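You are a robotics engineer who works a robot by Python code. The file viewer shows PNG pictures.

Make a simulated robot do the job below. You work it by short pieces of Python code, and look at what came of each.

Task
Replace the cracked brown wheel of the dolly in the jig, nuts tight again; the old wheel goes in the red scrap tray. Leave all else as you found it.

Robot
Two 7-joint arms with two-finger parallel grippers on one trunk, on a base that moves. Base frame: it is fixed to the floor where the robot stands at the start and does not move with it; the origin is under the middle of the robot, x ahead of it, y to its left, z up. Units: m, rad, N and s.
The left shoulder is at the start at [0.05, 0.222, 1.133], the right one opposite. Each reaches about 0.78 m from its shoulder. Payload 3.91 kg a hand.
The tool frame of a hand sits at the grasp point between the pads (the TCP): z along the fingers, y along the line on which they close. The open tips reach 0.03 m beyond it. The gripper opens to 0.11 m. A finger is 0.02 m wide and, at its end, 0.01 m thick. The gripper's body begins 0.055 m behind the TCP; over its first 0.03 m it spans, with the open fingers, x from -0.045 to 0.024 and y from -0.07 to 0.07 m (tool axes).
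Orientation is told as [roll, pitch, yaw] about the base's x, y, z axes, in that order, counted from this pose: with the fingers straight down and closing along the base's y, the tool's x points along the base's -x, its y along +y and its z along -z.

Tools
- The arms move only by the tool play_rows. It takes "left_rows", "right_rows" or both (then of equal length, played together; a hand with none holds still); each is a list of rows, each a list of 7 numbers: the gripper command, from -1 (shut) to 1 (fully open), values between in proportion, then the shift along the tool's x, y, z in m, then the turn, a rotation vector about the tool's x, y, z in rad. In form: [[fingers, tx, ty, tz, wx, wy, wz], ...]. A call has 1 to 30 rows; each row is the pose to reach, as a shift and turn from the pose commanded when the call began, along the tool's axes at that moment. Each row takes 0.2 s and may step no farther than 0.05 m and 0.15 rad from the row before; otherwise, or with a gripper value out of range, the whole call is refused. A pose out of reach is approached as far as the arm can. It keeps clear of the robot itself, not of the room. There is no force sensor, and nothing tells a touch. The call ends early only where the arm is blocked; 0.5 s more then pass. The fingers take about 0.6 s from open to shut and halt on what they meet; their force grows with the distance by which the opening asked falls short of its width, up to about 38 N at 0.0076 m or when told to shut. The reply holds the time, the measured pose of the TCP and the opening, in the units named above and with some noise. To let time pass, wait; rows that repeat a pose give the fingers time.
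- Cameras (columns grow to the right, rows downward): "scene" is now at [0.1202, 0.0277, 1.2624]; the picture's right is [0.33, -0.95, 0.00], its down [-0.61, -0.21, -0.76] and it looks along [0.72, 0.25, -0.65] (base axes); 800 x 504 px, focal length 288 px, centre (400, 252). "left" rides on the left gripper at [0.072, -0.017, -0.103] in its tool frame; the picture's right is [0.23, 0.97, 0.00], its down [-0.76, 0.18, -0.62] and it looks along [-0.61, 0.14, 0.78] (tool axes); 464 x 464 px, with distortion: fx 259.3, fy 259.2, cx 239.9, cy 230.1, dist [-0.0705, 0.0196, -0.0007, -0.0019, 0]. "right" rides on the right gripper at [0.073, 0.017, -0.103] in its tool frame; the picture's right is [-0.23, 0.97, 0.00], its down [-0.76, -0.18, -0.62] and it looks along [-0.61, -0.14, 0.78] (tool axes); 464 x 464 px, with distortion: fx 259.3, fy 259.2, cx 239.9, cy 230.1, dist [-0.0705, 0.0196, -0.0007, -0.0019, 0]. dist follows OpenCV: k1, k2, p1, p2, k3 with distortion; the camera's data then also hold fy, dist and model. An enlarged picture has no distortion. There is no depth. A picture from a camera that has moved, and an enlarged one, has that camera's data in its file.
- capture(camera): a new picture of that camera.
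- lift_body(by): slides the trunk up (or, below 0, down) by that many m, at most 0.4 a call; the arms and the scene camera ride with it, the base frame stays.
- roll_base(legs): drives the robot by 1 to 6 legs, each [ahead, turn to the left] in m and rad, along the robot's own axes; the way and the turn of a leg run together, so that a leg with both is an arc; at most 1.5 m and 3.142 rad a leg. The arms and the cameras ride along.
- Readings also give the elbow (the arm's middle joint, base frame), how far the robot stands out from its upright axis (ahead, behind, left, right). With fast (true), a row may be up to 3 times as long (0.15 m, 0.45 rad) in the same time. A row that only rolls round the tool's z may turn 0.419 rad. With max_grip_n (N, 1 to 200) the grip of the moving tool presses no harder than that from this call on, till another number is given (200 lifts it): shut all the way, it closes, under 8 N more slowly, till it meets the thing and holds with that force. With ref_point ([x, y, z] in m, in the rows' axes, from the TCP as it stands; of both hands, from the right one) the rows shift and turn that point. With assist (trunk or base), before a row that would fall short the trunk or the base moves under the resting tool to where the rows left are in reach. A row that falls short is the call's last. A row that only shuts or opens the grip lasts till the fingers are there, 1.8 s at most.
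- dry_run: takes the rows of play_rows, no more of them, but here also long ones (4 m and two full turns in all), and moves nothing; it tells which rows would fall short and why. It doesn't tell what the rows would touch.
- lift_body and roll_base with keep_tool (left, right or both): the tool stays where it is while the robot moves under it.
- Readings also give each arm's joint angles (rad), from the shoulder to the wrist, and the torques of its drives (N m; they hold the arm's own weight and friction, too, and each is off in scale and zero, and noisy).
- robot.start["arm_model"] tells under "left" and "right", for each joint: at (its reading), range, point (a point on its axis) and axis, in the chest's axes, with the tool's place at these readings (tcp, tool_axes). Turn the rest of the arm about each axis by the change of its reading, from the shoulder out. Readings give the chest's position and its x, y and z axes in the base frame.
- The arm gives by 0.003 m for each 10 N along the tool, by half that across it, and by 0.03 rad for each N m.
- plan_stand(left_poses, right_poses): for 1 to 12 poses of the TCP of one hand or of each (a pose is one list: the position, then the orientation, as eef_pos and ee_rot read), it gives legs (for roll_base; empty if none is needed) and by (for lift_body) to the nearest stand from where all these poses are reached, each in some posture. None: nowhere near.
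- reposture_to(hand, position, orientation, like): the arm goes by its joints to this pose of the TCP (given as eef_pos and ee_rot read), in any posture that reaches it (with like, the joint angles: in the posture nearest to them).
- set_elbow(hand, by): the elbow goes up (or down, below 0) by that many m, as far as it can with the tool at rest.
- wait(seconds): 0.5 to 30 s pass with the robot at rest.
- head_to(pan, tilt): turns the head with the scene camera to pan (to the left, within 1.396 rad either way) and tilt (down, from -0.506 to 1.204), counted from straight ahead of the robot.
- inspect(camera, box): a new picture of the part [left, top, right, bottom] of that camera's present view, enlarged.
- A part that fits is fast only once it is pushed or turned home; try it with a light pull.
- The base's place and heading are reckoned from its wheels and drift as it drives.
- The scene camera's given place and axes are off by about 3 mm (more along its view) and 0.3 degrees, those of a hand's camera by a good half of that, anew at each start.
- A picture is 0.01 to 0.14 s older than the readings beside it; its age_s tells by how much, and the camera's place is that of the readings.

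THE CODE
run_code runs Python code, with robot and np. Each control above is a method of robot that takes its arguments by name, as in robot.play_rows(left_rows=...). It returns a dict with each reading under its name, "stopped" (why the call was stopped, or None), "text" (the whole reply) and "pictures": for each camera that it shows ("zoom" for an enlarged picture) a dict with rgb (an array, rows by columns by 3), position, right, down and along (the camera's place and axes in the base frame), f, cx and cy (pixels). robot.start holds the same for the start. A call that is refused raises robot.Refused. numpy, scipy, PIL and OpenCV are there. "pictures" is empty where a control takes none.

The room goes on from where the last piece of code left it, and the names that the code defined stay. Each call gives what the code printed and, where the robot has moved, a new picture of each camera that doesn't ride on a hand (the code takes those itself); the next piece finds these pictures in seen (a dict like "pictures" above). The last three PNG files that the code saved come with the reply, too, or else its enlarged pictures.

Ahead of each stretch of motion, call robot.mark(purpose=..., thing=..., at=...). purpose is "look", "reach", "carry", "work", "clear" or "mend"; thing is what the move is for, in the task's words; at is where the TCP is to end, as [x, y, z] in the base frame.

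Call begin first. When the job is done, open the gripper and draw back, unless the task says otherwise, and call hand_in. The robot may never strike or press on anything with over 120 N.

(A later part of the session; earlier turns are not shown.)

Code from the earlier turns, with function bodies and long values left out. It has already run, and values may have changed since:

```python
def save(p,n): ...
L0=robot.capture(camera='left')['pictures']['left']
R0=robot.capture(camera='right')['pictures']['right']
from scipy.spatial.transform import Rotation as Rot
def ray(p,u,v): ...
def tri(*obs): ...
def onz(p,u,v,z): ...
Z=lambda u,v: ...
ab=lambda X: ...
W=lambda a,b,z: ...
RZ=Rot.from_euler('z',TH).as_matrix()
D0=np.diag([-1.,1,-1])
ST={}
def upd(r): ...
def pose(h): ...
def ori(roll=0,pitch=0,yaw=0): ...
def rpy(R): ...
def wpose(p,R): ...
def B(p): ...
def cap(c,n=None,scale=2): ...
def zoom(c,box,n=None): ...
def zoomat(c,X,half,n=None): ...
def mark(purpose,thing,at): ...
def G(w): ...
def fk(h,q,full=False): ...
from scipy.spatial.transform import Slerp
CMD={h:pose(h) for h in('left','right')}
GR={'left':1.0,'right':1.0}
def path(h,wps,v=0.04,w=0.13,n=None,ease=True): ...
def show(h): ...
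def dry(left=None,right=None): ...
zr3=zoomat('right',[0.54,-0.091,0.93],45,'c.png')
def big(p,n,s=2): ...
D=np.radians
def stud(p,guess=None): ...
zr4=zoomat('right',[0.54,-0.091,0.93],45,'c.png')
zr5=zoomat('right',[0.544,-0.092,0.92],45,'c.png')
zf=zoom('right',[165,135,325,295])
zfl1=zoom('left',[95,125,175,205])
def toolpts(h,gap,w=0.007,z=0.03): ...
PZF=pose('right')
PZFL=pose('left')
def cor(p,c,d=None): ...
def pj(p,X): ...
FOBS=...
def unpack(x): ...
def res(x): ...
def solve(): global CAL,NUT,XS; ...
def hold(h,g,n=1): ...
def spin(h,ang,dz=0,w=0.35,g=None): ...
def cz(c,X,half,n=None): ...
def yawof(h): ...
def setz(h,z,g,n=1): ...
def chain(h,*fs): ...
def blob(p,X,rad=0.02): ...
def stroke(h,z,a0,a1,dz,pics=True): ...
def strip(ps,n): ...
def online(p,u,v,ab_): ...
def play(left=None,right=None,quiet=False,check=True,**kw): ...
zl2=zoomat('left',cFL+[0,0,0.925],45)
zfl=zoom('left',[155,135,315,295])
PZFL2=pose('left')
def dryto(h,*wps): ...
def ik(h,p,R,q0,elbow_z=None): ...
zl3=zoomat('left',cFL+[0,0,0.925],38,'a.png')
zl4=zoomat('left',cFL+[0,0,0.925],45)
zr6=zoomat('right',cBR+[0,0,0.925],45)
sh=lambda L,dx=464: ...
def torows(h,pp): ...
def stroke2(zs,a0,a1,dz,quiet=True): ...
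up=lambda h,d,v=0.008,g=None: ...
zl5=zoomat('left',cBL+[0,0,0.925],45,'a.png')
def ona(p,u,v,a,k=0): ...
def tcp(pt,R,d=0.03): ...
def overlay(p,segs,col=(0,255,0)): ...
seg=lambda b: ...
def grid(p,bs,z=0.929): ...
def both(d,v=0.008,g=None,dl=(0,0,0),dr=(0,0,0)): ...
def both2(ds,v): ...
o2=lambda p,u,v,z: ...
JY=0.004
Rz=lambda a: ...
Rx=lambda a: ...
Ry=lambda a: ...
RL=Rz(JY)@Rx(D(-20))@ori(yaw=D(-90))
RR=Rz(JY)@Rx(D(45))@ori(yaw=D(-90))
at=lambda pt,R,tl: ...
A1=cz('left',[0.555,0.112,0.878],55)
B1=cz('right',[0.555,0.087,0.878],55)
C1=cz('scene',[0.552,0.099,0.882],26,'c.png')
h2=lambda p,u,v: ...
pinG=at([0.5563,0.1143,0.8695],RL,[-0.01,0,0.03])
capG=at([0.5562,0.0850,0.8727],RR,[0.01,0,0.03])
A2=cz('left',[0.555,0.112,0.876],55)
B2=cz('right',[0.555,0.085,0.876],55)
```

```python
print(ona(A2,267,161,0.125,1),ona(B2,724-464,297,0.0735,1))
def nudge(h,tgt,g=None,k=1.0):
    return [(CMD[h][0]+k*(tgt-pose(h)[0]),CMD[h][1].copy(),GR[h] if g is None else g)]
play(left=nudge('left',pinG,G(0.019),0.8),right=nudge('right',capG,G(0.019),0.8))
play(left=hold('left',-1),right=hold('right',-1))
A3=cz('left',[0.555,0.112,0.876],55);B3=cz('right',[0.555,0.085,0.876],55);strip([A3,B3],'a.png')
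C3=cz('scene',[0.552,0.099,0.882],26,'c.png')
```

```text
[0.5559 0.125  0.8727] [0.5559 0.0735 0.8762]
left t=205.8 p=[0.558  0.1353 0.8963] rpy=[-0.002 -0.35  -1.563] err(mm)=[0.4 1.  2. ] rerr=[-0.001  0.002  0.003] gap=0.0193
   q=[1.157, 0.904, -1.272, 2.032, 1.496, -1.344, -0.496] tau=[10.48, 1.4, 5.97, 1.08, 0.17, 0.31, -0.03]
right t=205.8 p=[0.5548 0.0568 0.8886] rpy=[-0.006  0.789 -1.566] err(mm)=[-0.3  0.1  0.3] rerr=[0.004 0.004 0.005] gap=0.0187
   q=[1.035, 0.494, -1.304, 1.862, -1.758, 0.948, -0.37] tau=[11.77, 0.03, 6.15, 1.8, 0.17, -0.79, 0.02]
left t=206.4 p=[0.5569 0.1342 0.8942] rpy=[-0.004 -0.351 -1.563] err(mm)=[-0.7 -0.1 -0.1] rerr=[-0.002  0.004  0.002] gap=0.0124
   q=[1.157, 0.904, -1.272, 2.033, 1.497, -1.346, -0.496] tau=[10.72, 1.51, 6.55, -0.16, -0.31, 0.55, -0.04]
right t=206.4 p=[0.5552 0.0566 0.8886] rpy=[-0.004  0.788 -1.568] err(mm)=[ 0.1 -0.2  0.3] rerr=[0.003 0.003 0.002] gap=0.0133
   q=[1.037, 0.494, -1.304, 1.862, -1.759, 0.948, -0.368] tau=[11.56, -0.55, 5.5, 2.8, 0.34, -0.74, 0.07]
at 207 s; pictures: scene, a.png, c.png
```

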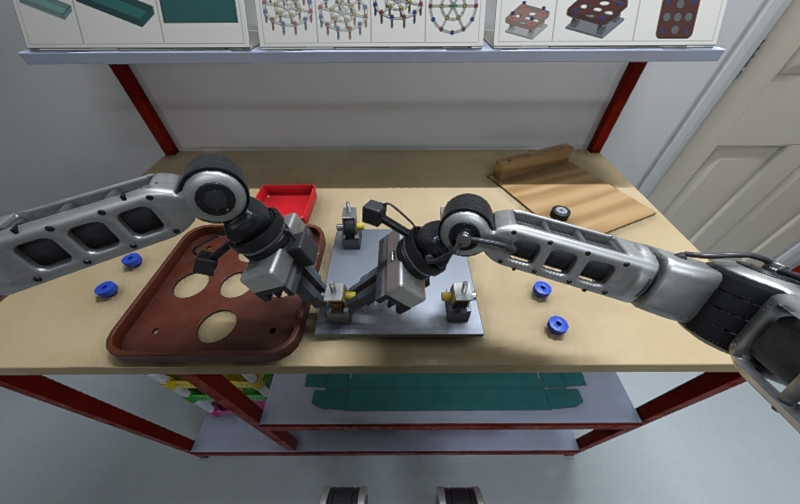

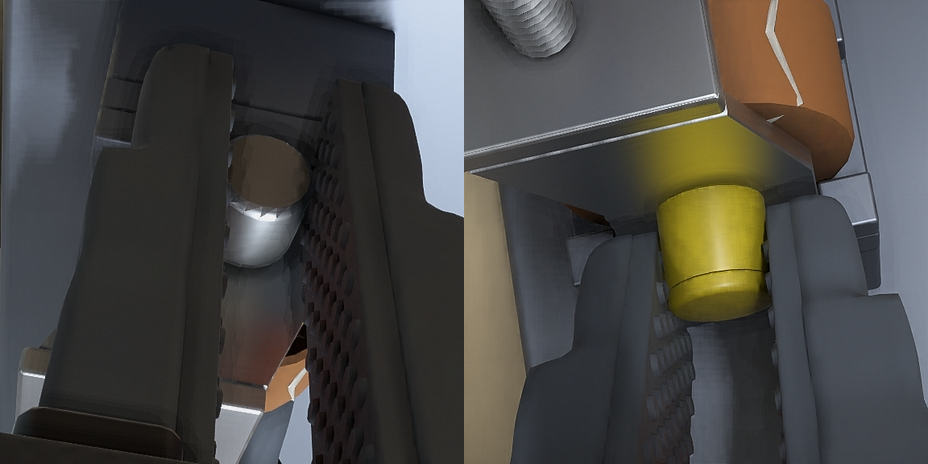

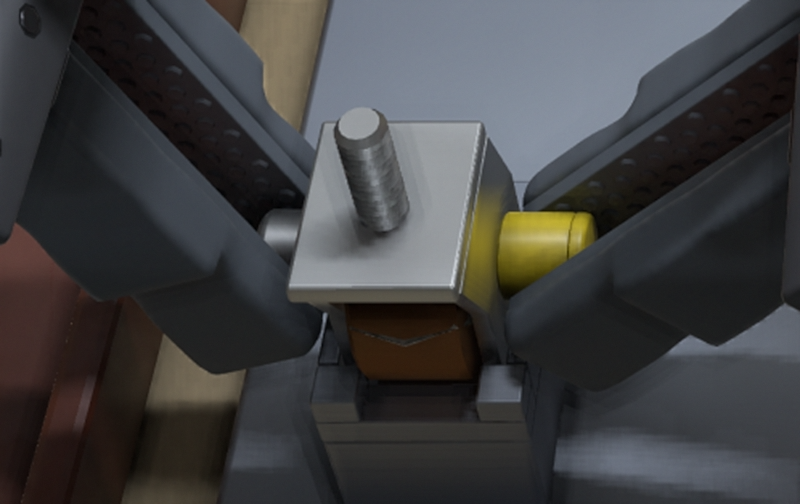

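```python
def rel(p,ps):
    P,R=ps;M=np.stack([p['right'],p['down'],p['along']],1)
    return R.T@(p['position']-P),R.T@M
print(rel(zf,PZF)[0],rel(zfl1,PZFL)[0],rel(zfl,PZFL2)[0])
for i in range(3):
  for h in('left','right'):
    r=robot.capture(camera=h);p=B(r['pictures'][h])
    if h+'_eef_pos' in r: upd(r)
    print(h,[k for k in r][:4],rel(p,pose(h))[0],p['position'],pose(h)[0],fk(h,ST[h+'_joint angles'])[0],ST['chest position'])
```

```text
[ 0.0737  0.0177 -0.1029] [ 0.0713 -0.0172 -0.1026] [ 0.0744 -0.015  -0.1019]
left ['stopped', 'text', 'taken', 'pictures'] [ 0.0721 -0.0169 -0.1036] [0.5396 0.2374 0.9667] [0.5569 0.1342 0.8942] [0.5573 0.1343 0.8942] [0.157, 0.0659, 1.1285]
right ['stopped', 'text', 'taken', 'pictures'] [ 0.0727  0.0168 -0.1019] [0.5724 0.0357 1.0119] [0.5552 0.0566 0.8886] [0.5562 0.0566 0.8876] [0.157, 0.0659, 1.1285]
left ['stopped', 'text', 'taken', 'pictures'] [ 0.0721 -0.0169 -0.1036] [0.5396 0.2374 0.9667] [0.5569 0.1342 0.8942] [0.5573 0.1343 0.8942] [0.157, 0.0659, 1.1285]
right ['stopped', 'text', 'taken', 'pictures'] [ 0.0727  0.0168 -0.1019] [0.5724 0.0357 1.0119] [0.5552 0.0566 0.8886] [0.5562 0.0566 0.8876] [0.157, 0.0659, 1.1285]
left ['stopped', 'text', 'taken', 'pictures'] [ 0.0721 -0.0169 -0.1036] [0.5396 0.2374 0.9667] [0.5569 0.1342 0.8942] [0.5573 0.1343 0.8942] [0.157, 0.0659, 1.1285]
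right ['stopped', 'text', 'taken', 'pictures'] [ 0.0727  0.0168 -0.1019] [0.5724 0.0357 1.0119] [0.5552 0.0566 0.8886] [0.5562 0.0566 0.8876] [0.157, 0.0659, 1.1285]
at 207 s; pictures: none, as the robot has not moved
```

```python
def pose_of(d,h):
    return RZ.T@np.array(d[h+'_eef_pos']),RZ.T@Rot.from_euler('xyz',d[h+'_ee_rot']).as_matrix()@D0
pairs={'left':[(B(L0),pose_of(robot.start,'left')),(zfl1,PZFL),(zfl,PZFL2),(cap('left'),pose('left'))],
       'right':[(B(R0),pose_of(robot.start,'right')),(zf,PZF),(cap('right'),pose('right'))]}
# zoom pictures keep the camera's axes
MOUNT={}
for h in pairs:
    rs=[rel(p,ps) for p,ps in pairs[h]];Rm=Rot.from_matrix([r[1] for r in rs]).mean()
    print(h,[np.round((Rot.from_matrix(r[1])*Rm.inv()).as_rotvec(),4) for r in rs],np.mean([r[0] for r in rs],0));print(Rm.as_matrix())
    MOUNT[h]=(np.array([0.072,-0.017,-0.103] if h=='left' else [0.0728,0.017,-0.103]),Rm.as_matrix())
def tp_of(p,h):
    M=np.stack([p['right'],p['down'],p['along']],1);R=Rot.from_matrix(M@MOUNT[h][1].T).as_matrix();return p['position']-R@MOUNT[h][0],R
def tpose(h): return tp_of(cap(h),h)
FOBS=[(c,p,tp_of(p,c),gap,sy,sx,uv) for c,p,_,gap,sy,sx,uv in FOBS]
s=solve()
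for h in CMD: print(h,tpose(h)[0],pose(h)[0],CMD[h][0])
for nm,p,h,cm in[('zr3',zr3,'right',[.54,-.091,.995]),('zr4',zr4,'right',[.54,-.091,.987]),('zr5',zr5,'right',[.544,-.092,.972]),('zl2',zl2,'left',[.5431,.0986,1.0]),('zl3',zl3,'left',[.5431,.0986,1.04]),('zl4',zl4,'left',[.5431,.0986,.972]),('zl5',zl5,'left',[.7338,.1003,.975]),('zr6',zr6,'right',[.7358,-.0906,.975])]:
    print(nm,np.round((tp_of(p,h)[0]-cm)*1000,1))
```

```text
left [array([-0.0012, -0.0003, -0.002 ]), array([ 0.0013, -0.0016,  0.0004]), array([-0.0002, -0.0004, -0.0014]), array([0.0002, 0.0023, 0.003 ])] [ 0.0721 -0.0168 -0.1028]
[[ 0.2268 -0.7616 -0.6071]
 [ 0.9739  0.1782  0.1403]
 [ 0.0014 -0.6231  0.7821]]
right [array([0.0005, 0.0001, 0.0019]), array([0.0018, 0.0014, 0.0002]), array([-0.0022, -0.0015, -0.0022])] [ 0.0729  0.0169 -0.1024]
[[-0.2291 -0.7602 -0.6079]
 [ 0.9734 -0.1791 -0.1429]
 [-0.0003 -0.6245  0.7811]]
cost 114.04469029907277 313
{'left': array([-0.0027,  0.0002,  0.0015,  0.0021,  0.0098,  0.008 ]), 'right': array([-0.0008,  0.0013,  0.0004, -0.0093, -0.0037,  0.001 ]), 'scene': array([-0.0009,  0.0007,  0.0014, -0.0029, -0.0043,  0.0009])}
{'FL': array([0.544 , 0.0995, 0.3233]), 'FR': array([ 0.5442, -0.0916,  0.3314]), 'BL': array([0.7335, 0.1006, 0.3171]), 'BR': array([ 0.7343, -0.0899,  0.3213])}
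[0.9272 0.0149 0.9235 0.0097 0.029  0.0009] sd [0.001  0.     0.0011 0.0001 0.0011 0.0002] [0.0001 0.0001 0.0035 0.0001 0.0001 0.0037 0.0001 0.0001 0.0069 0.0001 0.0001 0.0069]
left [0.5567 0.1346 0.8945] [0.5569 0.1342 0.8942] [0.5576 0.1343 0.8943]
right [0.5554 0.0571 0.8876] [0.5552 0.0566 0.8886] [0.5551 0.0568 0.8883]
zr3 [ 0.3 -0.3 -1.1]
zr4 [1.  0.5 0.1]
zr5 [ 0.3  0.  -1.8]
zl2 [ 3.3  2.7 -0.8]
zl3 [ 1.5  1.4 -0.6]
zl4 [ 1.9 -0.8  0.8]
zl5 [ 2.3 -0.2 -1.5]
zr6 [ 1.1  1.7 -0.6]
at 207 s; pictures: none, as the robot has not moved
```

```python
AX=Rz(JY)@np.array([0,1.,0])
PIN0=dict(t=tpose('left'),c=(CMD['left'][0].copy(),CMD['left'][1].copy()),r=pose('left'))
CAP0=dict(t=tpose('right'),c=(CMD['right'][0].copy(),CMD['right'][1].copy()),r=pose('right'))
A3r=cap('left');B3r=cap('right')
mark('work','yellow cap of the cracked wheel',CMD['right'][0]-AX*0.025)
mv=lambda h,d,v=0.005,n=None,g=None: path(h,[(CMD[h][0]+np.array(d,float),None,g)],v=v,n=n)
play(left=mv('left',AX*0.004,n=5),right=mv('right',-AX*0.007,n=5))
print(tpose('left')[0]-PIN0['t'][0],tpose('right')[0]-CAP0['t'][0])
A4=cz('left',[0.555,0.112,0.876],55);B4=cz('right',[0.555,0.085,0.876],55);strip([A4,B4],'a.png')
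C4=cz('scene',[0.552,0.099,0.882],26,'c.png')
```

```text
left t=208.1 p=[0.5561 0.1397 0.8945] rpy=[-0.001 -0.351 -1.565] err(mm)=[-1.5  1.4  0.2] rerr=[-0.002  0.001  0.001] gap=0.0123
   q=[1.154, 0.92, -1.269, 2.035, 1.503, -1.342, -0.51] tau=[10.49, 2.26, 6.51, 0.08, -0.23, 0.39, 0.0]
right t=208.1 p=[0.5549 0.0512 0.8878] rpy=[-0.003  0.783 -1.568] err(mm)=[-0.2  1.4 -0.5] rerr=[-0.002  0.002  0.001] gap=0.0133
   q=[1.035, 0.513, -1.302, 1.873, -1.749, 0.951, -0.379] tau=[12.21, 0.22, 6.35, 2.0, 0.21, -0.78, 0.0]
[ 0.0015  0.0051 -0.001 ] [ 0.0007 -0.0069  0.0003]
at 208 s; pictures: scene, a.png, c.png
```

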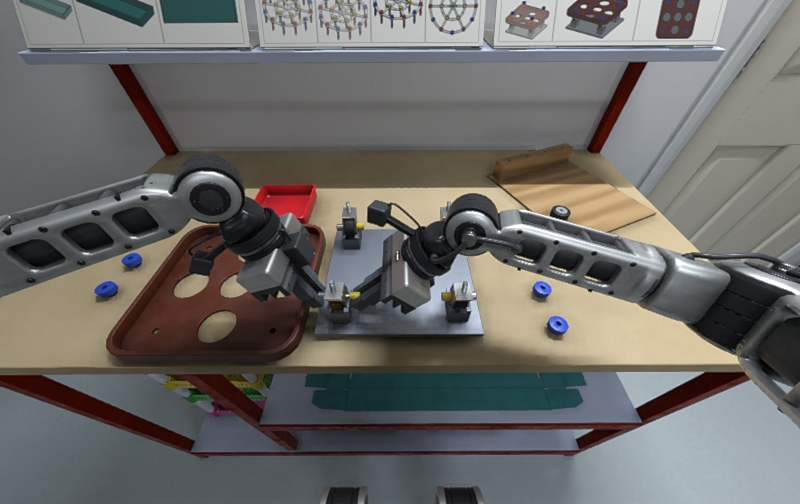

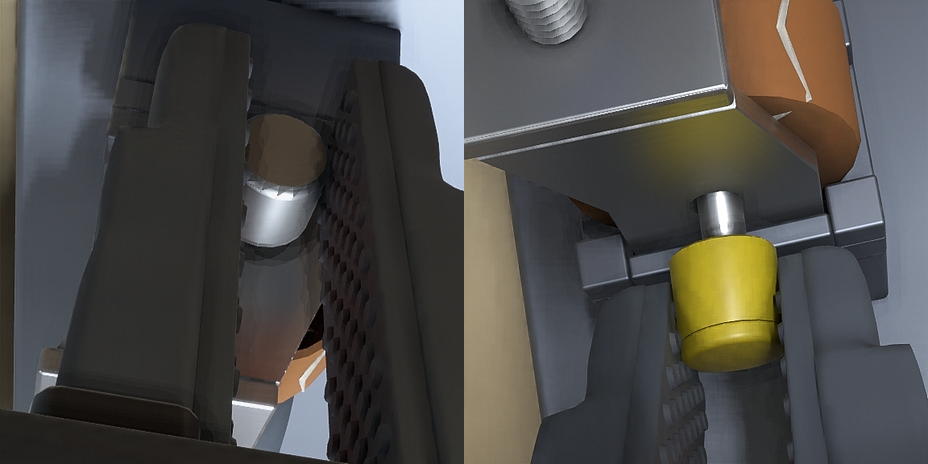

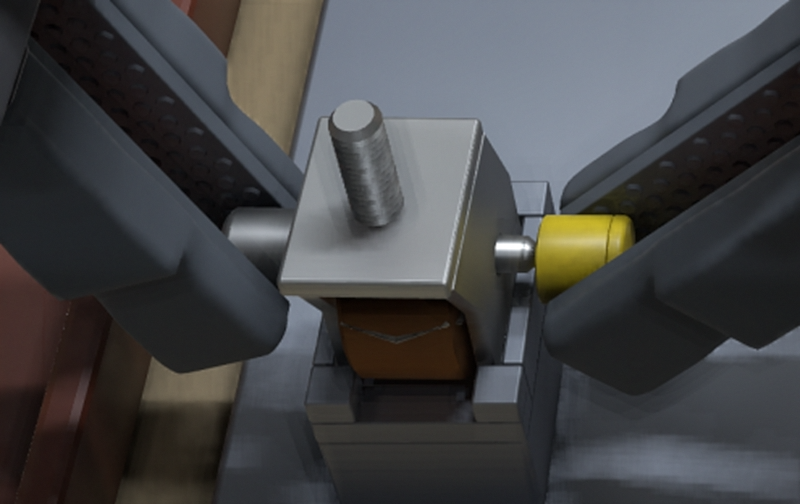

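```python
mark('work','axle pin of the cracked wheel',CMD['left'][0]+AX*0.045)
pl=chain('left',lambda:mv('left',[-0.0011,0.001,-0.0003],n=1),lambda:mv('left',AX*0.014,v=0.004))
play(left=pl,right=mv('right',-AX*0.02,n=len(pl)))
C5=cz('scene',[0.552,0.099,0.882],26,'c.png');B5=cz('right',[0.555,0.09,0.876],45,'b.png')
```

```text
left t=209.6 p=[0.5558 0.154  0.8949] rpy=[-0.001 -0.349 -1.561] err(mm)=[-0.6  0.7  0.9] rerr=[0.    0.001 0.005] gap=0.0123
   q=[1.143, 0.965, -1.258, 2.04, 1.518, -1.339, -0.548] tau=[10.32, 1.29, 5.85, 0.95, 0.09, 0.2, 0.0]
right t=209.6 p=[0.5545 0.03   0.8878] rpy=[-0.001  0.783 -1.568] err(mm)=[-0.7  0.3 -0.5] rerr=[-0.002  0.001 -0.   ] gap=0.0133
   q=[1.025, 0.576, -1.286, 1.906, -1.717, 0.951, -0.415] tau=[11.14, 0.72, 6.19, 2.2, 0.23, -0.67, -0.03]
at 210 s; pictures: scene, c.png, b.png
```

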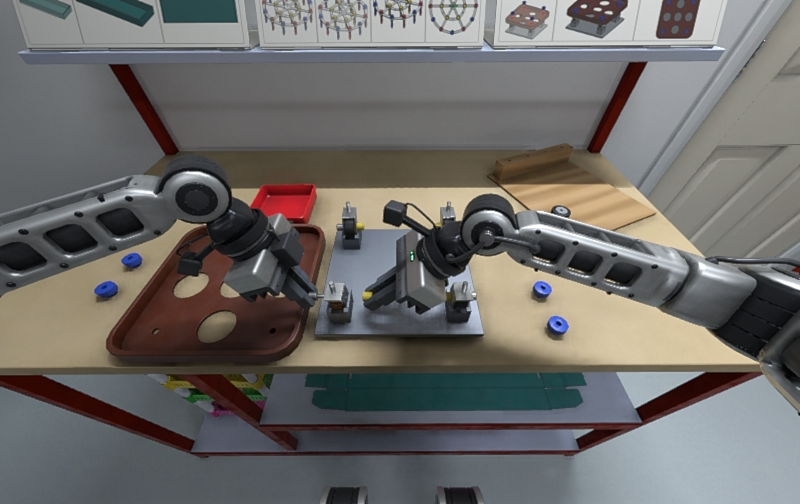

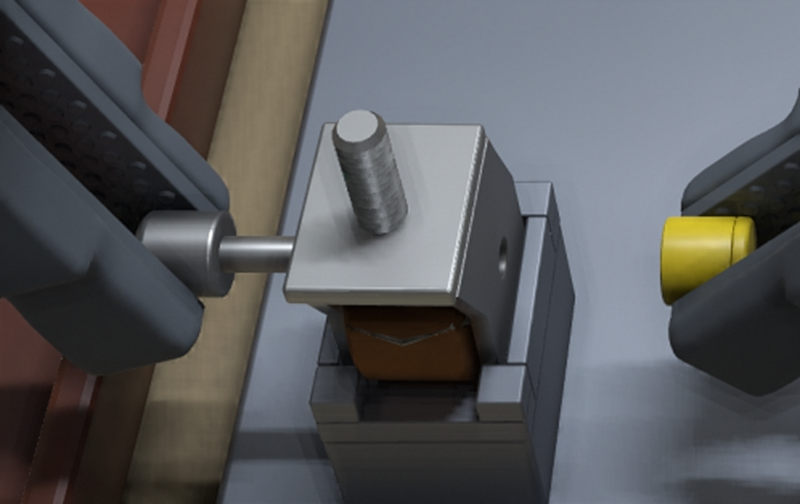

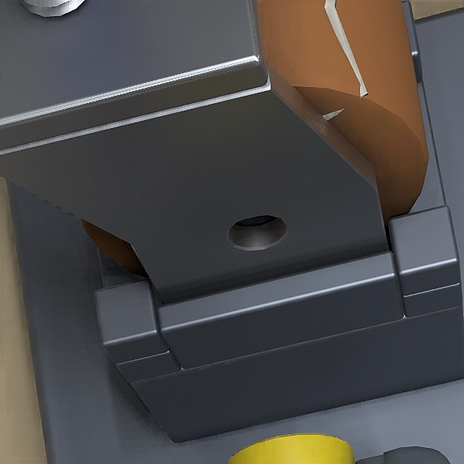

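```python
play(left=mv('left',AX*0.022,v=0.005))
PIN1=dict(t=tpose('left'),c=(CMD['left'][0].copy(),CMD['left'][1].copy()),r=pose('left'))
A6=cz('left',[0.556,0.12,0.873],40);C6=cz('scene',[0.552,0.112,0.882],26,'c.png');B6=cz('right',[0.556,0.13,0.876],50);strip([A6,B6],'a.png')
print(PIN1['t'][0]-PIN0['t'][0])
```

```text
left t=211.2 p=[0.5541 0.1752 0.8929] rpy=[-0.001 -0.349 -1.561] err(mm)=[-2.2 -0.1 -1.1] rerr=[0.    0.001 0.005] gap=0.0123
   q=[1.129, 1.028, -1.244, 2.039, 1.545, -1.332, -0.613] tau=[9.25, 2.36, 6.24, 0.7, 0.31, 0.33, -0.07]
[-0.0004  0.0407 -0.0014]
at 211 s; pictures: scene, c.png, a.png
```

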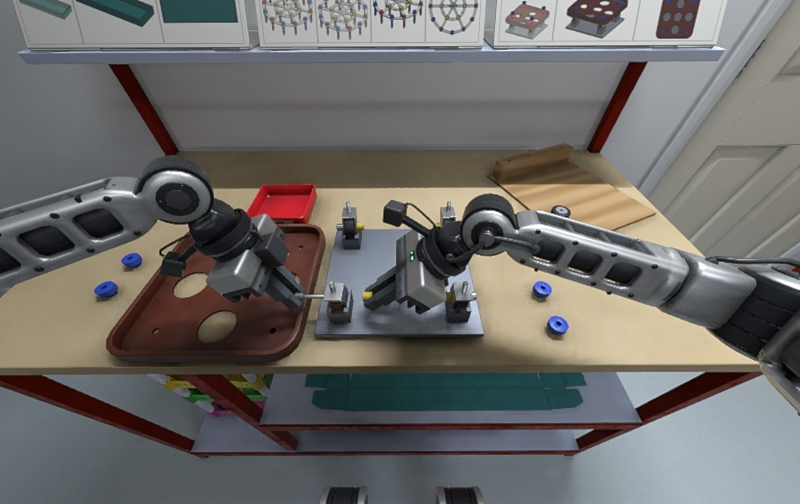

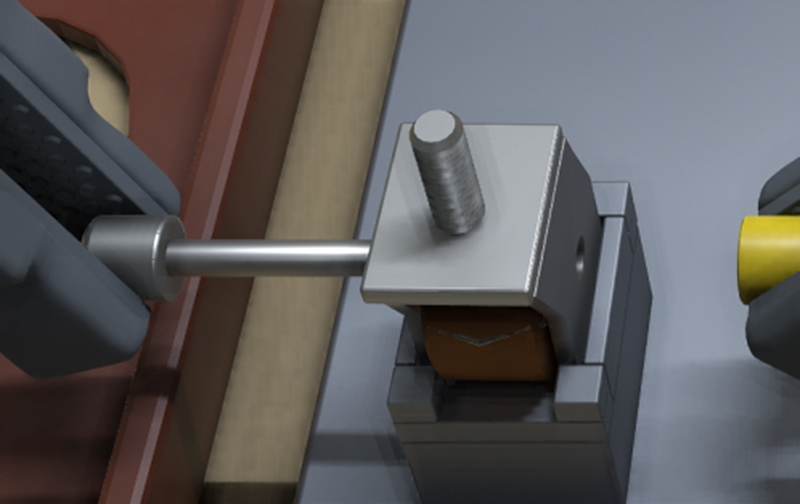

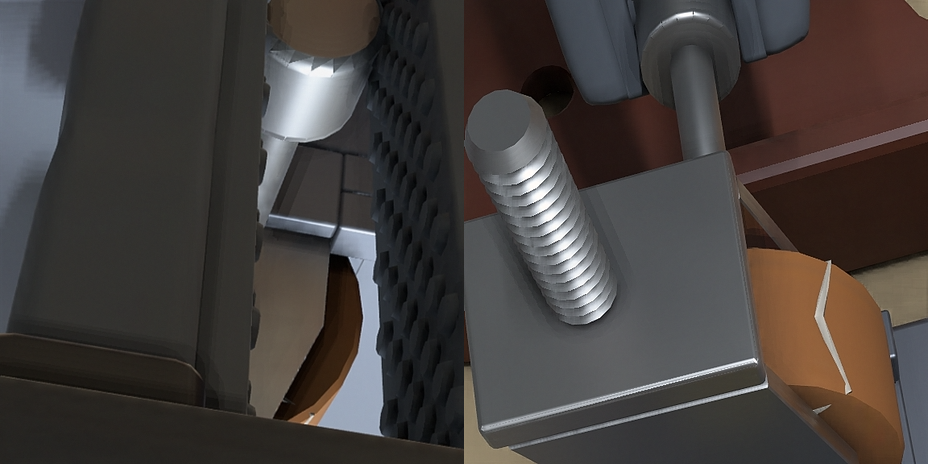

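```python
RS=ori(pitch=D(-45))
capS=np.array([0.68,-0.20]);ZBENCH=0.8205
capP=at([*capS,ZBENCH+0.0013],RS,[0.01,0,0.03])
mark('carry','yellow cap',capP)
Rmid=Rot.from_matrix([RR,RS]);Rm=Slerp([0,1],Rmid)
pr=path('right',[([0.565,0.025,0.93],None,None),([0.60,-0.04,0.985],Rm(0.3).as_matrix(),None),([0.645,-0.19,0.97],Rm(0.75).as_matrix(),None),(capP+[0,0,0.06],RS,None),(capP+[0,0,0.012],None,None)],w=0.145)
pl=path('left',[(CMD['left'][0]+AX*0.015,None,None),(CMD['left'][0]+AX*0.075+[0,0,0.012],None,None)],v=0.02)
print(len(pr))
play(left=pl,right=pr)
C7=cz('scene',[*capS,0.83],22,'c.png');B7=cz('right',[*capS,0.835],45,'b.png')
```

```text
18
left t=215.3 p=[0.5564 0.2515 0.9076] rpy=[ 0.001 -0.349 -1.561] err(mm)=[0.4 1.2 1.6] rerr=[ 0.    -0.001  0.006] gap=0.0123
   q=[1.108, 1.223, -1.187, 1.993, 1.67, -1.351, -0.852] tau=[8.57, 3.0, 6.05, 0.42, 0.3, 0.24, -0.02]
right t=215.3 p=[ 0.6638 -0.1984  0.8607] rpy=[-0.009 -0.782  0.008] err(mm)=[-2.   1.6 -1.4] rerr=[-0.006  0.003  0.002] gap=0.0132
   q=[1.229, 0.923, -1.649, 2.047, -2.719, 1.143, -1.71] tau=[10.9, 1.4, 6.15, 0.91, -0.52, -0.33, -0.05]
at 215 s; pictures: scene, c.png, b.png
```

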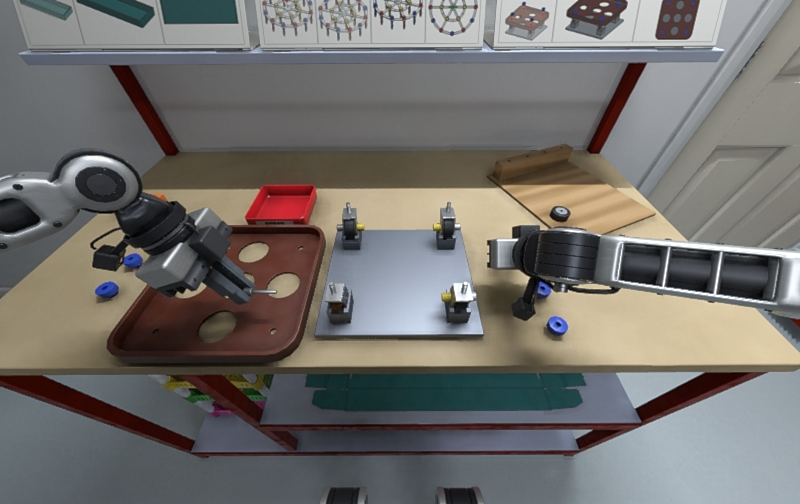

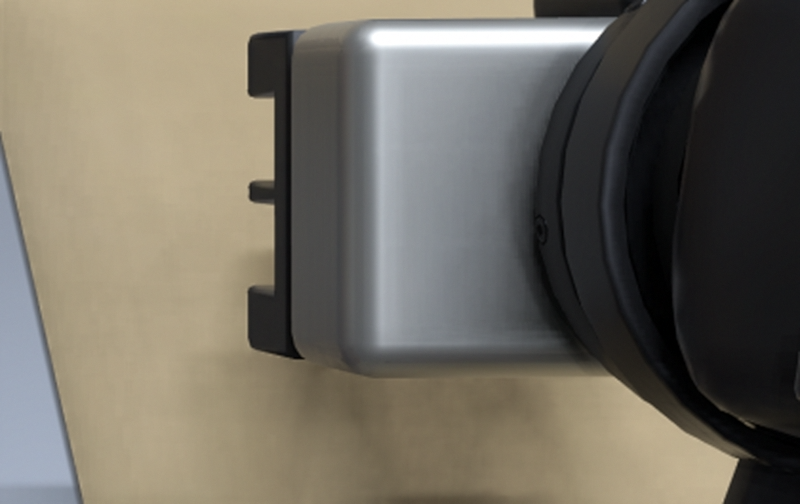

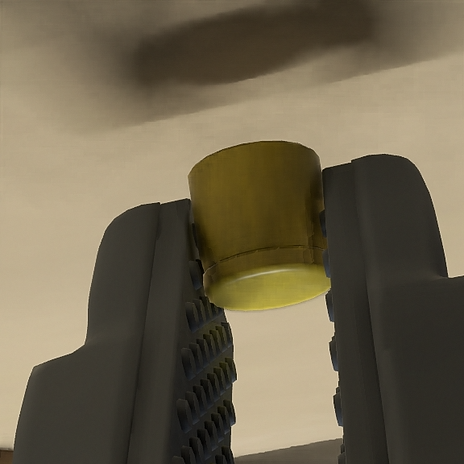

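```python
play(right=path('right',[(capP+[0,0,-0.0003],None,None)],v=0.003))
print(tpose('right')[0]-CMD['right'][0])
B8=cz('right',[*capS,0.83],45,'b.png')
```

```text
right t=216.8 p=[ 0.666  -0.1987  0.8503] rpy=[-0.008 -0.782  0.006] err(mm)=[0.1 1.3 0.5] rerr=[-0.006  0.003  0.   ] gap=0.0132
   q=[1.204, 0.911, -1.656, 2.019, -2.745, 1.122, -1.698] tau=[10.46, 1.02, 5.83, 0.97, -0.66, -0.29, 0.09]
[-0.001   0.0006  0.0004]
at 217 s; pictures: scene, b.png
```

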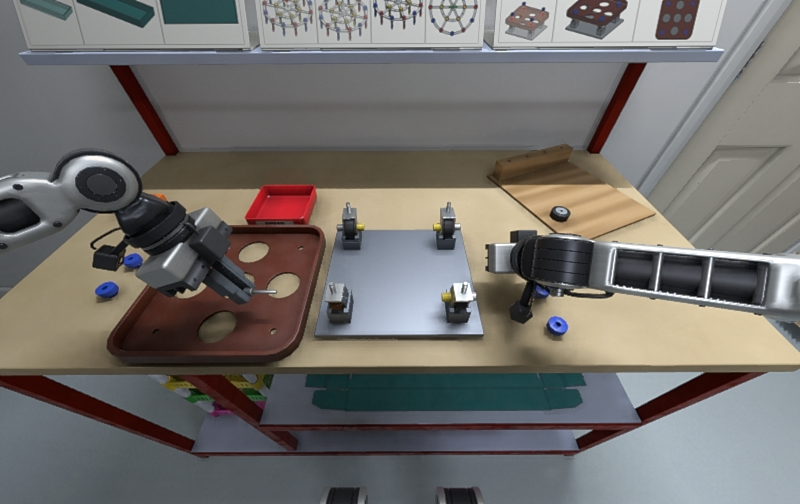

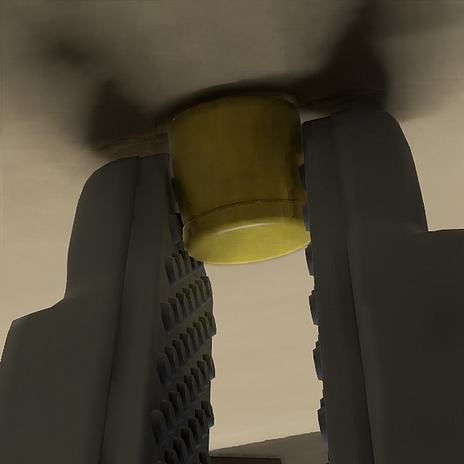

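```python
CAP1=dict(t=tpose('right'),c=(CMD['right'][0].copy(),CMD['right'][1].copy()),r=pose('right'))
capref=zoom('right',[195,130,285,220])
mark('clear','yellow cap',CMD['right'][0]+[0,0,0.05])
play(right=[(CMD['right'][0]+[0,0,0.0005],RS,G(0.028))],quiet=True)
capref2=zoom('right',[195,130,285,220])
RF=ori(yaw=JY);forkG=np.array([0.549,0.0998,0.912])
mark('reach','fork of the cracked wheel',forkG)
pr=path('right',[(CMD['right'][0]+[-0.005,0,0.03],None,None),([0.63,-0.18,0.975],ori(pitch=D(-22)),None),([0.555,0.07,0.975],RF,G(0.05)),(forkG+[0,0,0.05],None,None)],w=0.14,v=0.042)
play(right=pr)
B9=cz('right',[0.549,0.1,0.89],55);strip([capref,capref2,B9],'a.png')
```

```text
right t=220.5 p=[0.5496 0.099  0.961 ] rpy=[-0.003  0.003  0.007] err(mm)=[ 0.6 -0.8 -1. ] rerr=[-0.003  0.003  0.003] gap=0.0498
   q=[1.55, -0.059, -1.485, 1.464, -1.599, 1.658, -1.625] tau=[13.57, 0.63, 5.94, -0.63, 0.05, -0.05, 0.06]
at 221 s; pictures: scene, a.png
```

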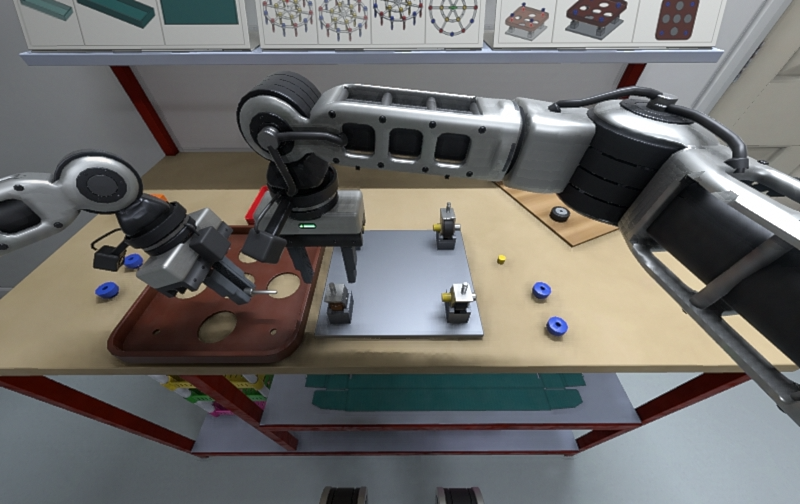

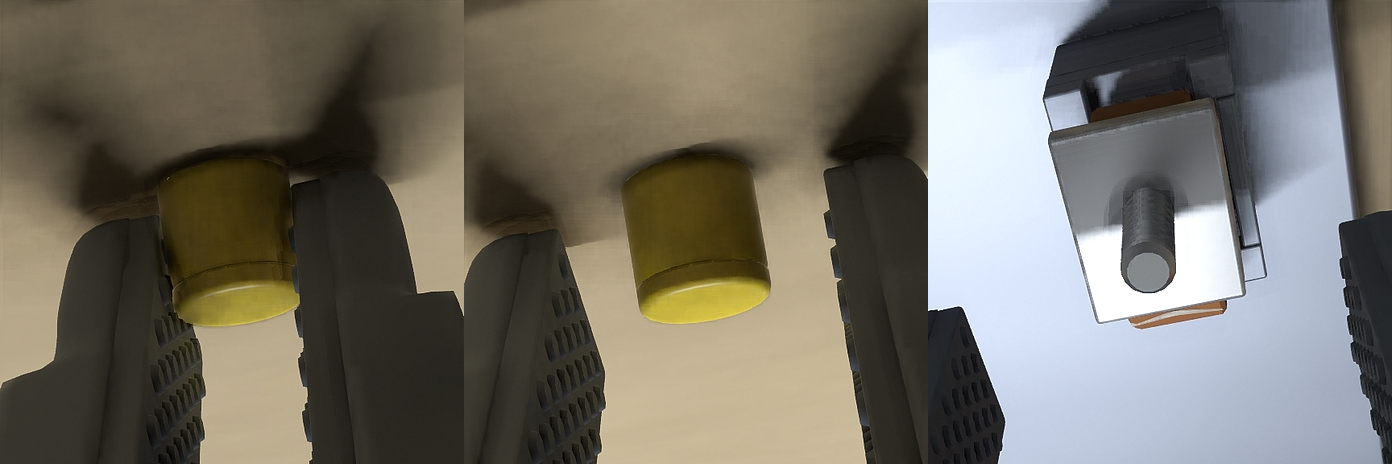

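```python
P4=np.array([onz(B9,*uv,0.9025) for uv in[(121,142),(287,111),(316,295),(169,323)]]);print(P4,P4.mean(0),onz(B9,220,271,0.9235))
print(tpose('right')[0]-CMD['right'][0])
forkG[1]=P4.mean(0)[1]
play(right=path('right',[(forkG,None,G(0.04))],v=0.014))
print(tpose('right')[0]-CMD['right'][0])
play(right=hold('right',-1))
B10=cz('right',[0.549,0.1,0.885],55);C10=cz('scene',[0.552,0.099,0.882],26,'c.png');save(B10,'b.png')
FORK0=dict(t=tpose('right'),c=(CMD['right'][0].copy(),CMD['right'][1].copy()),r=pose('right'));print(FORK0['t'][0])
forkref0=zoom('right',[170,110,310,250])
```

```text
[[0.5287 0.0862 0.9025]
 [0.5298 0.1115 0.9025]
 [0.5602 0.1106 0.9025]
 [0.5598 0.0855 0.9025]] [0.5447 0.0985 0.9025] [0.5427 0.0985 0.9235]
[-0.0006 -0.0006 -0.0019]
right t=222.3 p=[0.5497 0.0989 0.9116] rpy=[-0.005  0.003  0.007] err(mm)=[ 0.7  0.4 -0.4] rerr=[-0.005  0.003  0.003] gap=0.04
   q=[1.471, -0.058, -1.562, 1.461, -1.669, 1.58, -1.63] tau=[13.3, -0.39, 6.11, -0.37, 0.01, -0.04, -0.05]
[ 0.0011  0.0022 -0.0008]
right t=222.8 p=[0.5496 0.0986 0.9117] rpy=[-0.007  0.004  0.005] err(mm)=[ 0.6  0.1 -0.3] rerr=[-0.007  0.004  0.001] gap=0.0251
   q=[1.471, -0.058, -1.562, 1.461, -1.667, 1.58, -1.628] tau=[13.11, -0.54, 6.33, -0.25, -0.08, -0.34, -0.03]
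[0.55   0.1003 0.9113]
at 223 s; pictures: scene, c.png, b.png
```

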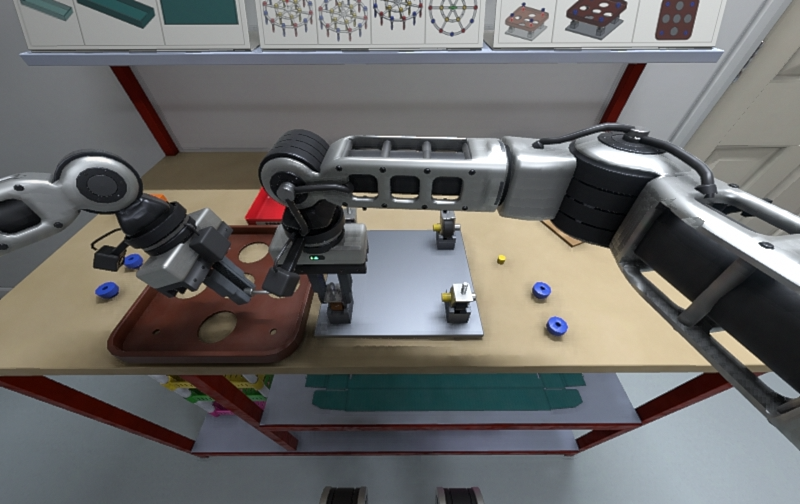

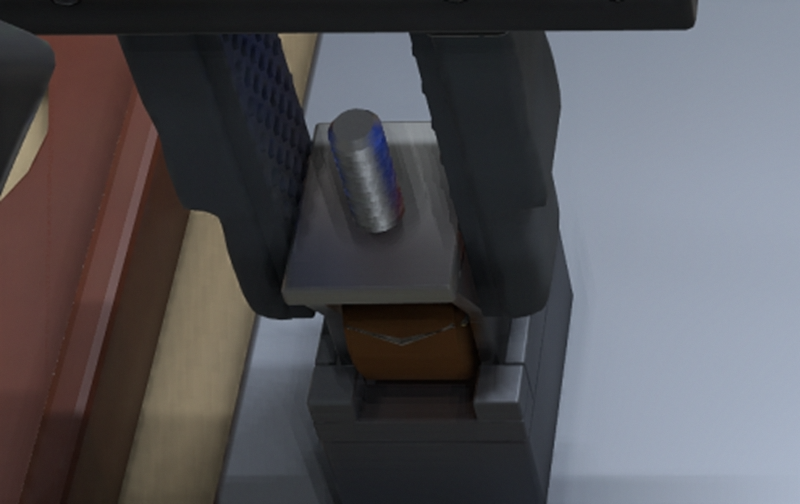

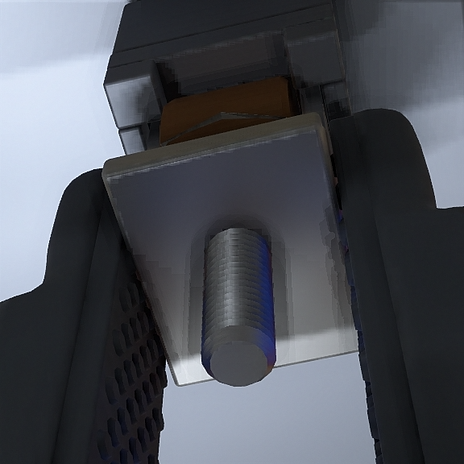

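```python
mark('carry','fork of the cracked wheel',forkG+[0,0,0.05])
play(right=chain('right',lambda:up('right',0.012,0.004),lambda:up('right',0.036,0.012)))
B11=cz('right',[0.553,0.1,0.885],55);C11=cz('scene',[0.552,0.099,0.892],30,'c.png');big(B11,'b.png')
FORK1=dict(t=tpose('right'),c=(CMD['right'][0].copy(),CMD['right'][1].copy()),r=pose('right'));print(FORK1['t'][0])
```

```text
right t=225.1 p=[0.5489 0.0991 0.9593] rpy=[-0.004  0.004  0.006] err(mm)=[-0.1  0.6 -0.7] rerr=[-0.004  0.004  0.002] gap=0.025
   q=[1.552, -0.059, -1.491, 1.466, -1.595, 1.655, -1.623] tau=[13.73, -0.47, 6.75, -0.65, 0.08, -0.02, -0.04]
[0.5486 0.0991 0.9598]
at 225 s; pictures: scene, c.png, b.png
```

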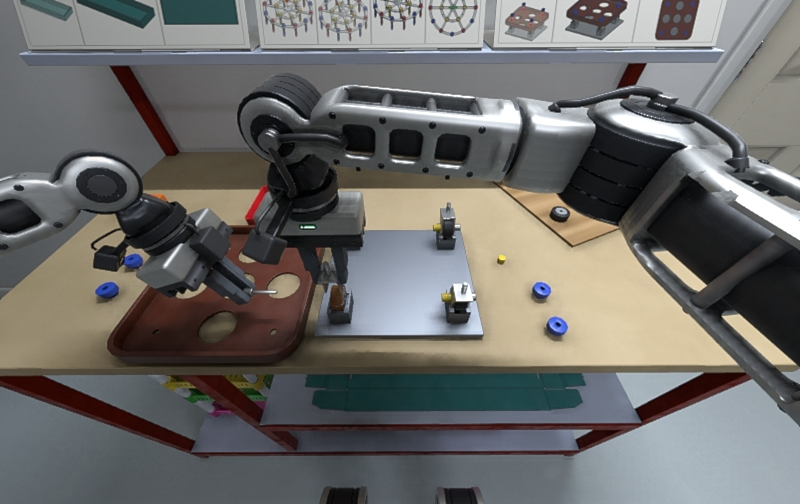

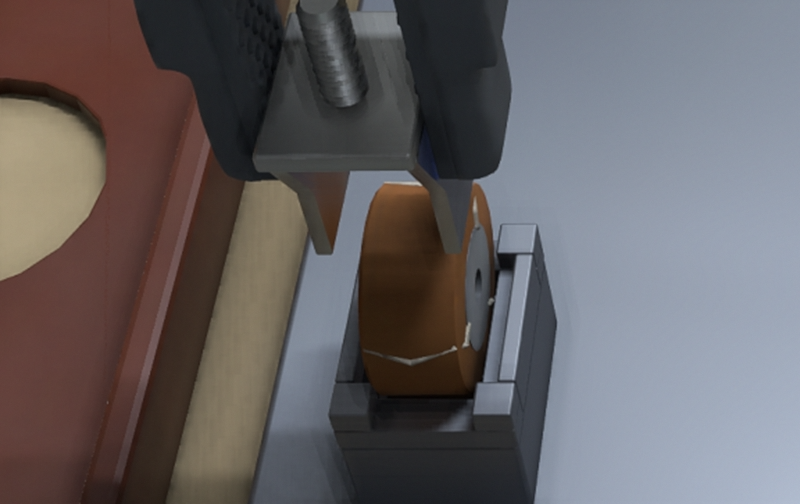

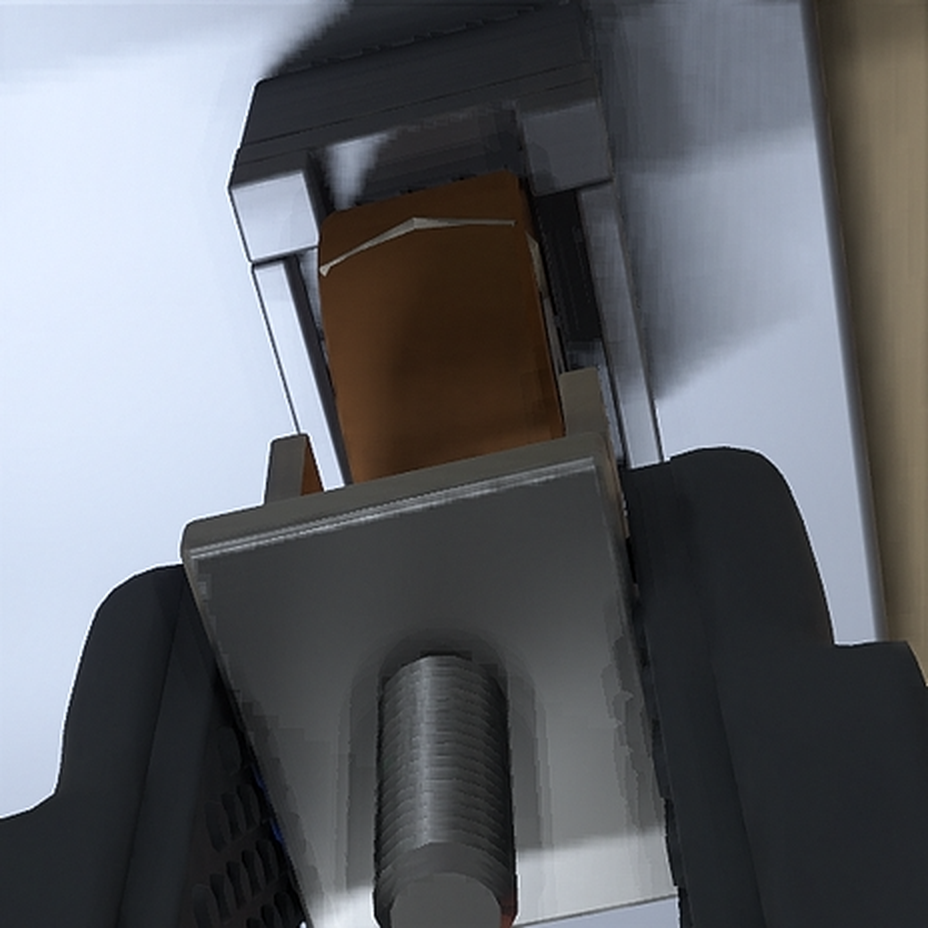

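```python
print('leg R',tri((C11,452,253),h2(B11,289,437)),'leg L',tri((C11,323,254),h2(B11,579,371)))
print('plate',tri((C11,254,155),h2(B11,597,460)),tri((C11,411,153),h2(B11,188,553)))
print('hub',ona(C11,479,282,0.5562))
o=C11['position']
for v in(182,396):
    _,d=ray(C11,420,v);n=np.array([-d[2],0,d[0]]);n/=np.linalg.norm(n);print('r',(np.array([0.5562,0.1,0.873])-o)@n)
print([onz(*h2(B11,*uv),0.864) for uv in[(232,188),(307,170),(252,263),(530,130),(612,178),(580,190)]])
```

```text
leg R (array([0.5404, 0.0878, 0.9068]), array([0.0007, 0.0007])) leg L (array([0.5405, 0.1105, 0.9062]), array([0.0006, 0.0006]))
plate (array([0.5289, 0.1116, 0.9486]), array([0.0003, 0.0003])) (array([0.5298, 0.0869, 0.9478]), array([0.0001, 0.0001]))
hub [0.5562 0.0902 0.8746]
r -0.01982723094114041
r 0.02035660897791586
[array([0.5342, 0.0811, 0.864 ]), array([0.5342, 0.0882, 0.864 ]), array([0.5412, 0.081 , 0.864 ]), array([0.5353, 0.1086, 0.864 ]), array([0.541, 0.115, 0.864]), array([0.5414, 0.112 , 0.864 ])]
at 225 s; pictures: none, as the robot has not moved
```

```python
forkS=np.array([0.655,0.003,0.8797])
mark('carry','fork',forkS)
play(right=chain('right',lambda:path('right',[([0.63,0.02,0.95],None,None),(forkS+[0,0,0.03],None,None),(forkS+[0,0,0.008],None,None)],v=0.035),lambda:path('right',[(forkS+[0,0,-0.0005],None,None)],v=0.003)))
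print(tpose('right')[0]-CMD['right'][0])
B12=cz('right',[0.655,0.003,0.85],55,'b.png')
```

```text
right t=227.7 p=[0.6538 0.0048 0.886 ] rpy=[ 0.002 -0.009  0.007] err(mm)=[-1.2  1.8  6.8] rerr=[ 0.002 -0.009  0.003] gap=0.025
   q=[1.44, 0.152, -1.567, 1.285, -1.696, 1.513, -2.012] tau=[8.44, 0.16, 2.03, -0.38, 0.0, -0.08, 0.02]
[0.0001 0.0018 0.0058]
at 228 s; pictures: scene, b.png
```

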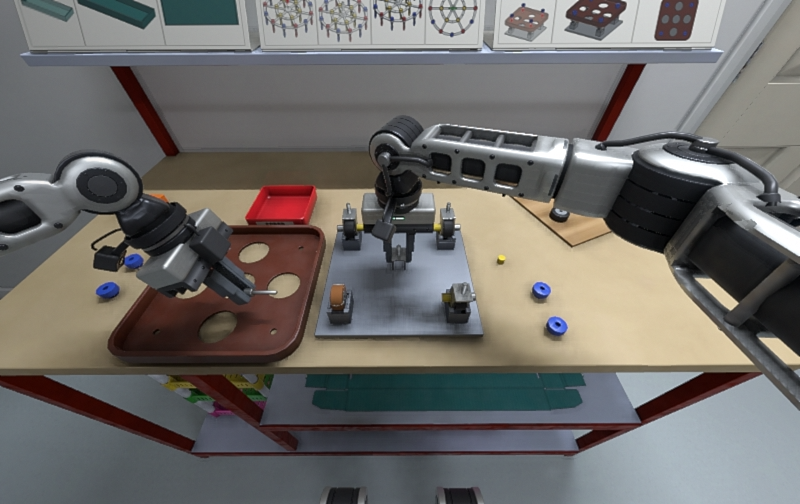

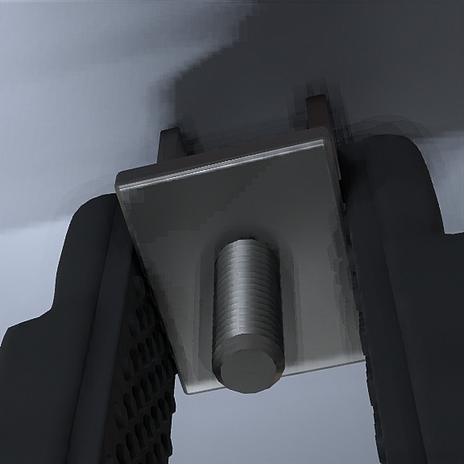

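```python
mark('clear','fork',forkS+[0,0,0.07])
play(right=setz('right',0.8855,-1)+setz('right',0.8858,G(0.04)))
FORK2=dict(t=tpose('right'),c=(CMD['right'][0].copy(),CMD['right'][1].copy()),r=pose('right'))
forkref2=zoom('right',[170,110,310,250])
wG=np.array([0.5558,0.0985,0.8985])
mark('reach','cracked brown wheel',wG)
pr=chain('right',lambda:path('right',[(CMD['right'][0]+[0,0,0.06],None,None),([0.62,0.04,0.955],None,None),(wG+[0,0,0.04],None,G(0.036))],v=0.035),lambda:path('right',[(wG,None,None)],v=0.014))
play(right=pr)
B13=cz('right',[0.556,0.1,0.875],55);C13=cz('scene',[0.60,0.05,0.87],50,'c.png');strip([forkref0,forkref2,B13],'b.png')
```

```text
right t=228.3 p=[0.6543 0.0022 0.8863] rpy=[0.003 0.001 0.006] err(mm)=[-0.7 -0.8  0.5] rerr=[0.003 0.001 0.002] gap=0.0398
   q=[1.44, 0.157, -1.566, 1.288, -1.689, 1.517, -2.012] tau=[15.4, -0.88, 6.37, -0.25, 0.01, -0.02, 0.03]
right t=230.8 p=[0.5569 0.0991 0.8983] rpy=[-0.003  0.     0.006] err(mm)=[ 1.1  0.6 -0.2] rerr=[-0.003 -0.     0.002] gap=0.0366
   q=[1.457, -0.058, -1.59, 1.433, -1.682, 1.546, -1.655] tau=[13.0, -1.01, 6.32, -0.33, -0.09, -0.22, 0.0]
at 231 s; pictures: scene, c.png, b.png
```

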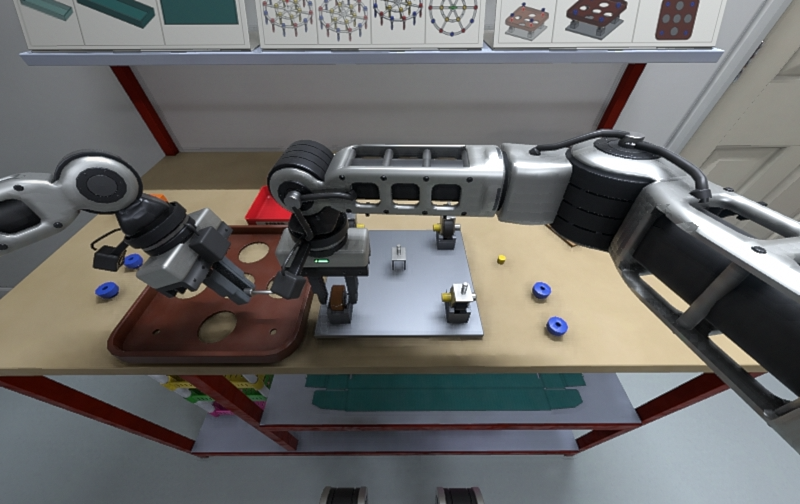

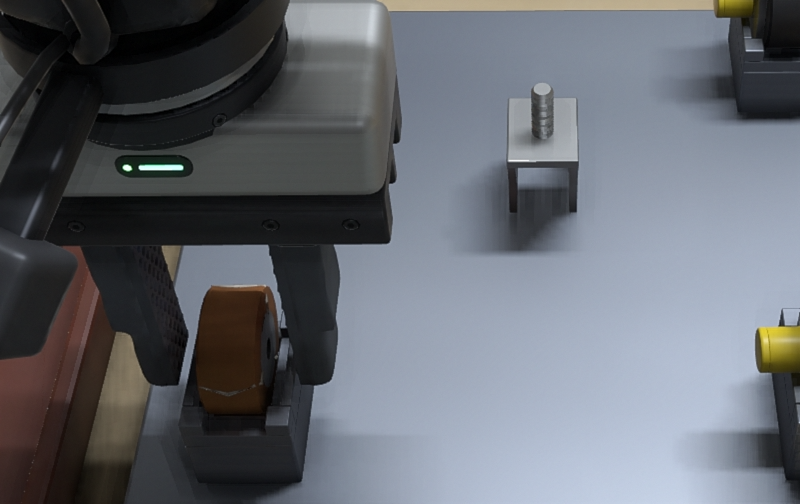

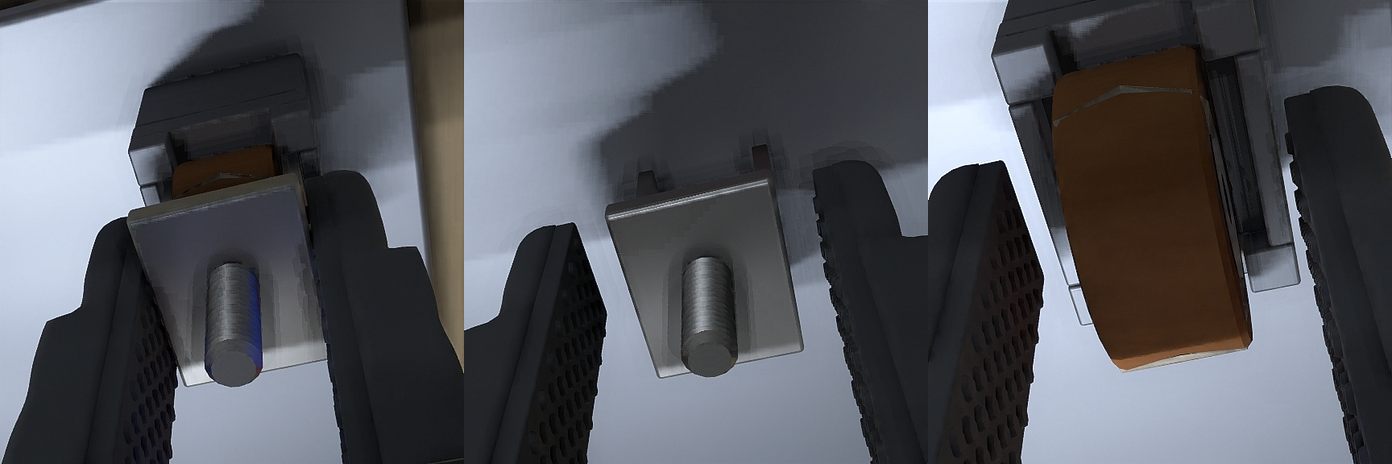

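```python
play(right=hold('right',-1))
WH0=dict(t=tpose('right'),c=(CMD['right'][0].copy(),CMD['right'][1].copy()),r=pose('right'))
wS=np.array([0.642,0.0995,0.8800])
mark('carry','cracked brown wheel',wS)
play(right=chain('right',lambda:up('right',0.012,0.005),lambda:path('right',[(wG+[0,0,0.03],None,None),(wG+[0.04,0,0.03],None,None),(wS+[0,0,0.025],None,None),(wS+[0,0,0.006],None,None)],v=0.025),lambda:path('right',[(wS+[0,0,0.0003],None,None)],v=0.003)))
print(tpose('right')[0]-CMD['right'][0])
B14=cz('right',[0.642,0.1,0.85],55);B15=cz('right',[0.556,0.1,0.86],60);strip([B14,B15],'b.png');C14=cz('scene',[0.556,0.099,0.86],24,'c.png')
```

```text
right t=231.4 p=[0.5568 0.0992 0.8985] rpy=[-0.003  0.     0.006] err(mm)=[1.  0.7 0. ] rerr=[-0.003 -0.     0.002] gap=0.0179
   q=[1.457, -0.058, -1.59, 1.433, -1.682, 1.546, -1.655] tau=[12.58, -0.56, 5.8, -0.33, -0.04, -0.04, 0.02]
right t=234.5 p=[0.6427 0.1009 0.8789] rpy=[-0.003  0.     0.006] err(mm)=[ 0.7  1.4 -1.4] rerr=[-0.003 -0.     0.002] gap=0.018
   q=[1.44, -0.171, -1.599, 0.976, -1.677, 1.497, -1.995] tau=[14.96, -1.11, 5.09, -0.37, -0.07, -0.13, 0.05]
[-0.0007  0.0017 -0.0018]
at 234 s; pictures: scene, b.png, c.png
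```

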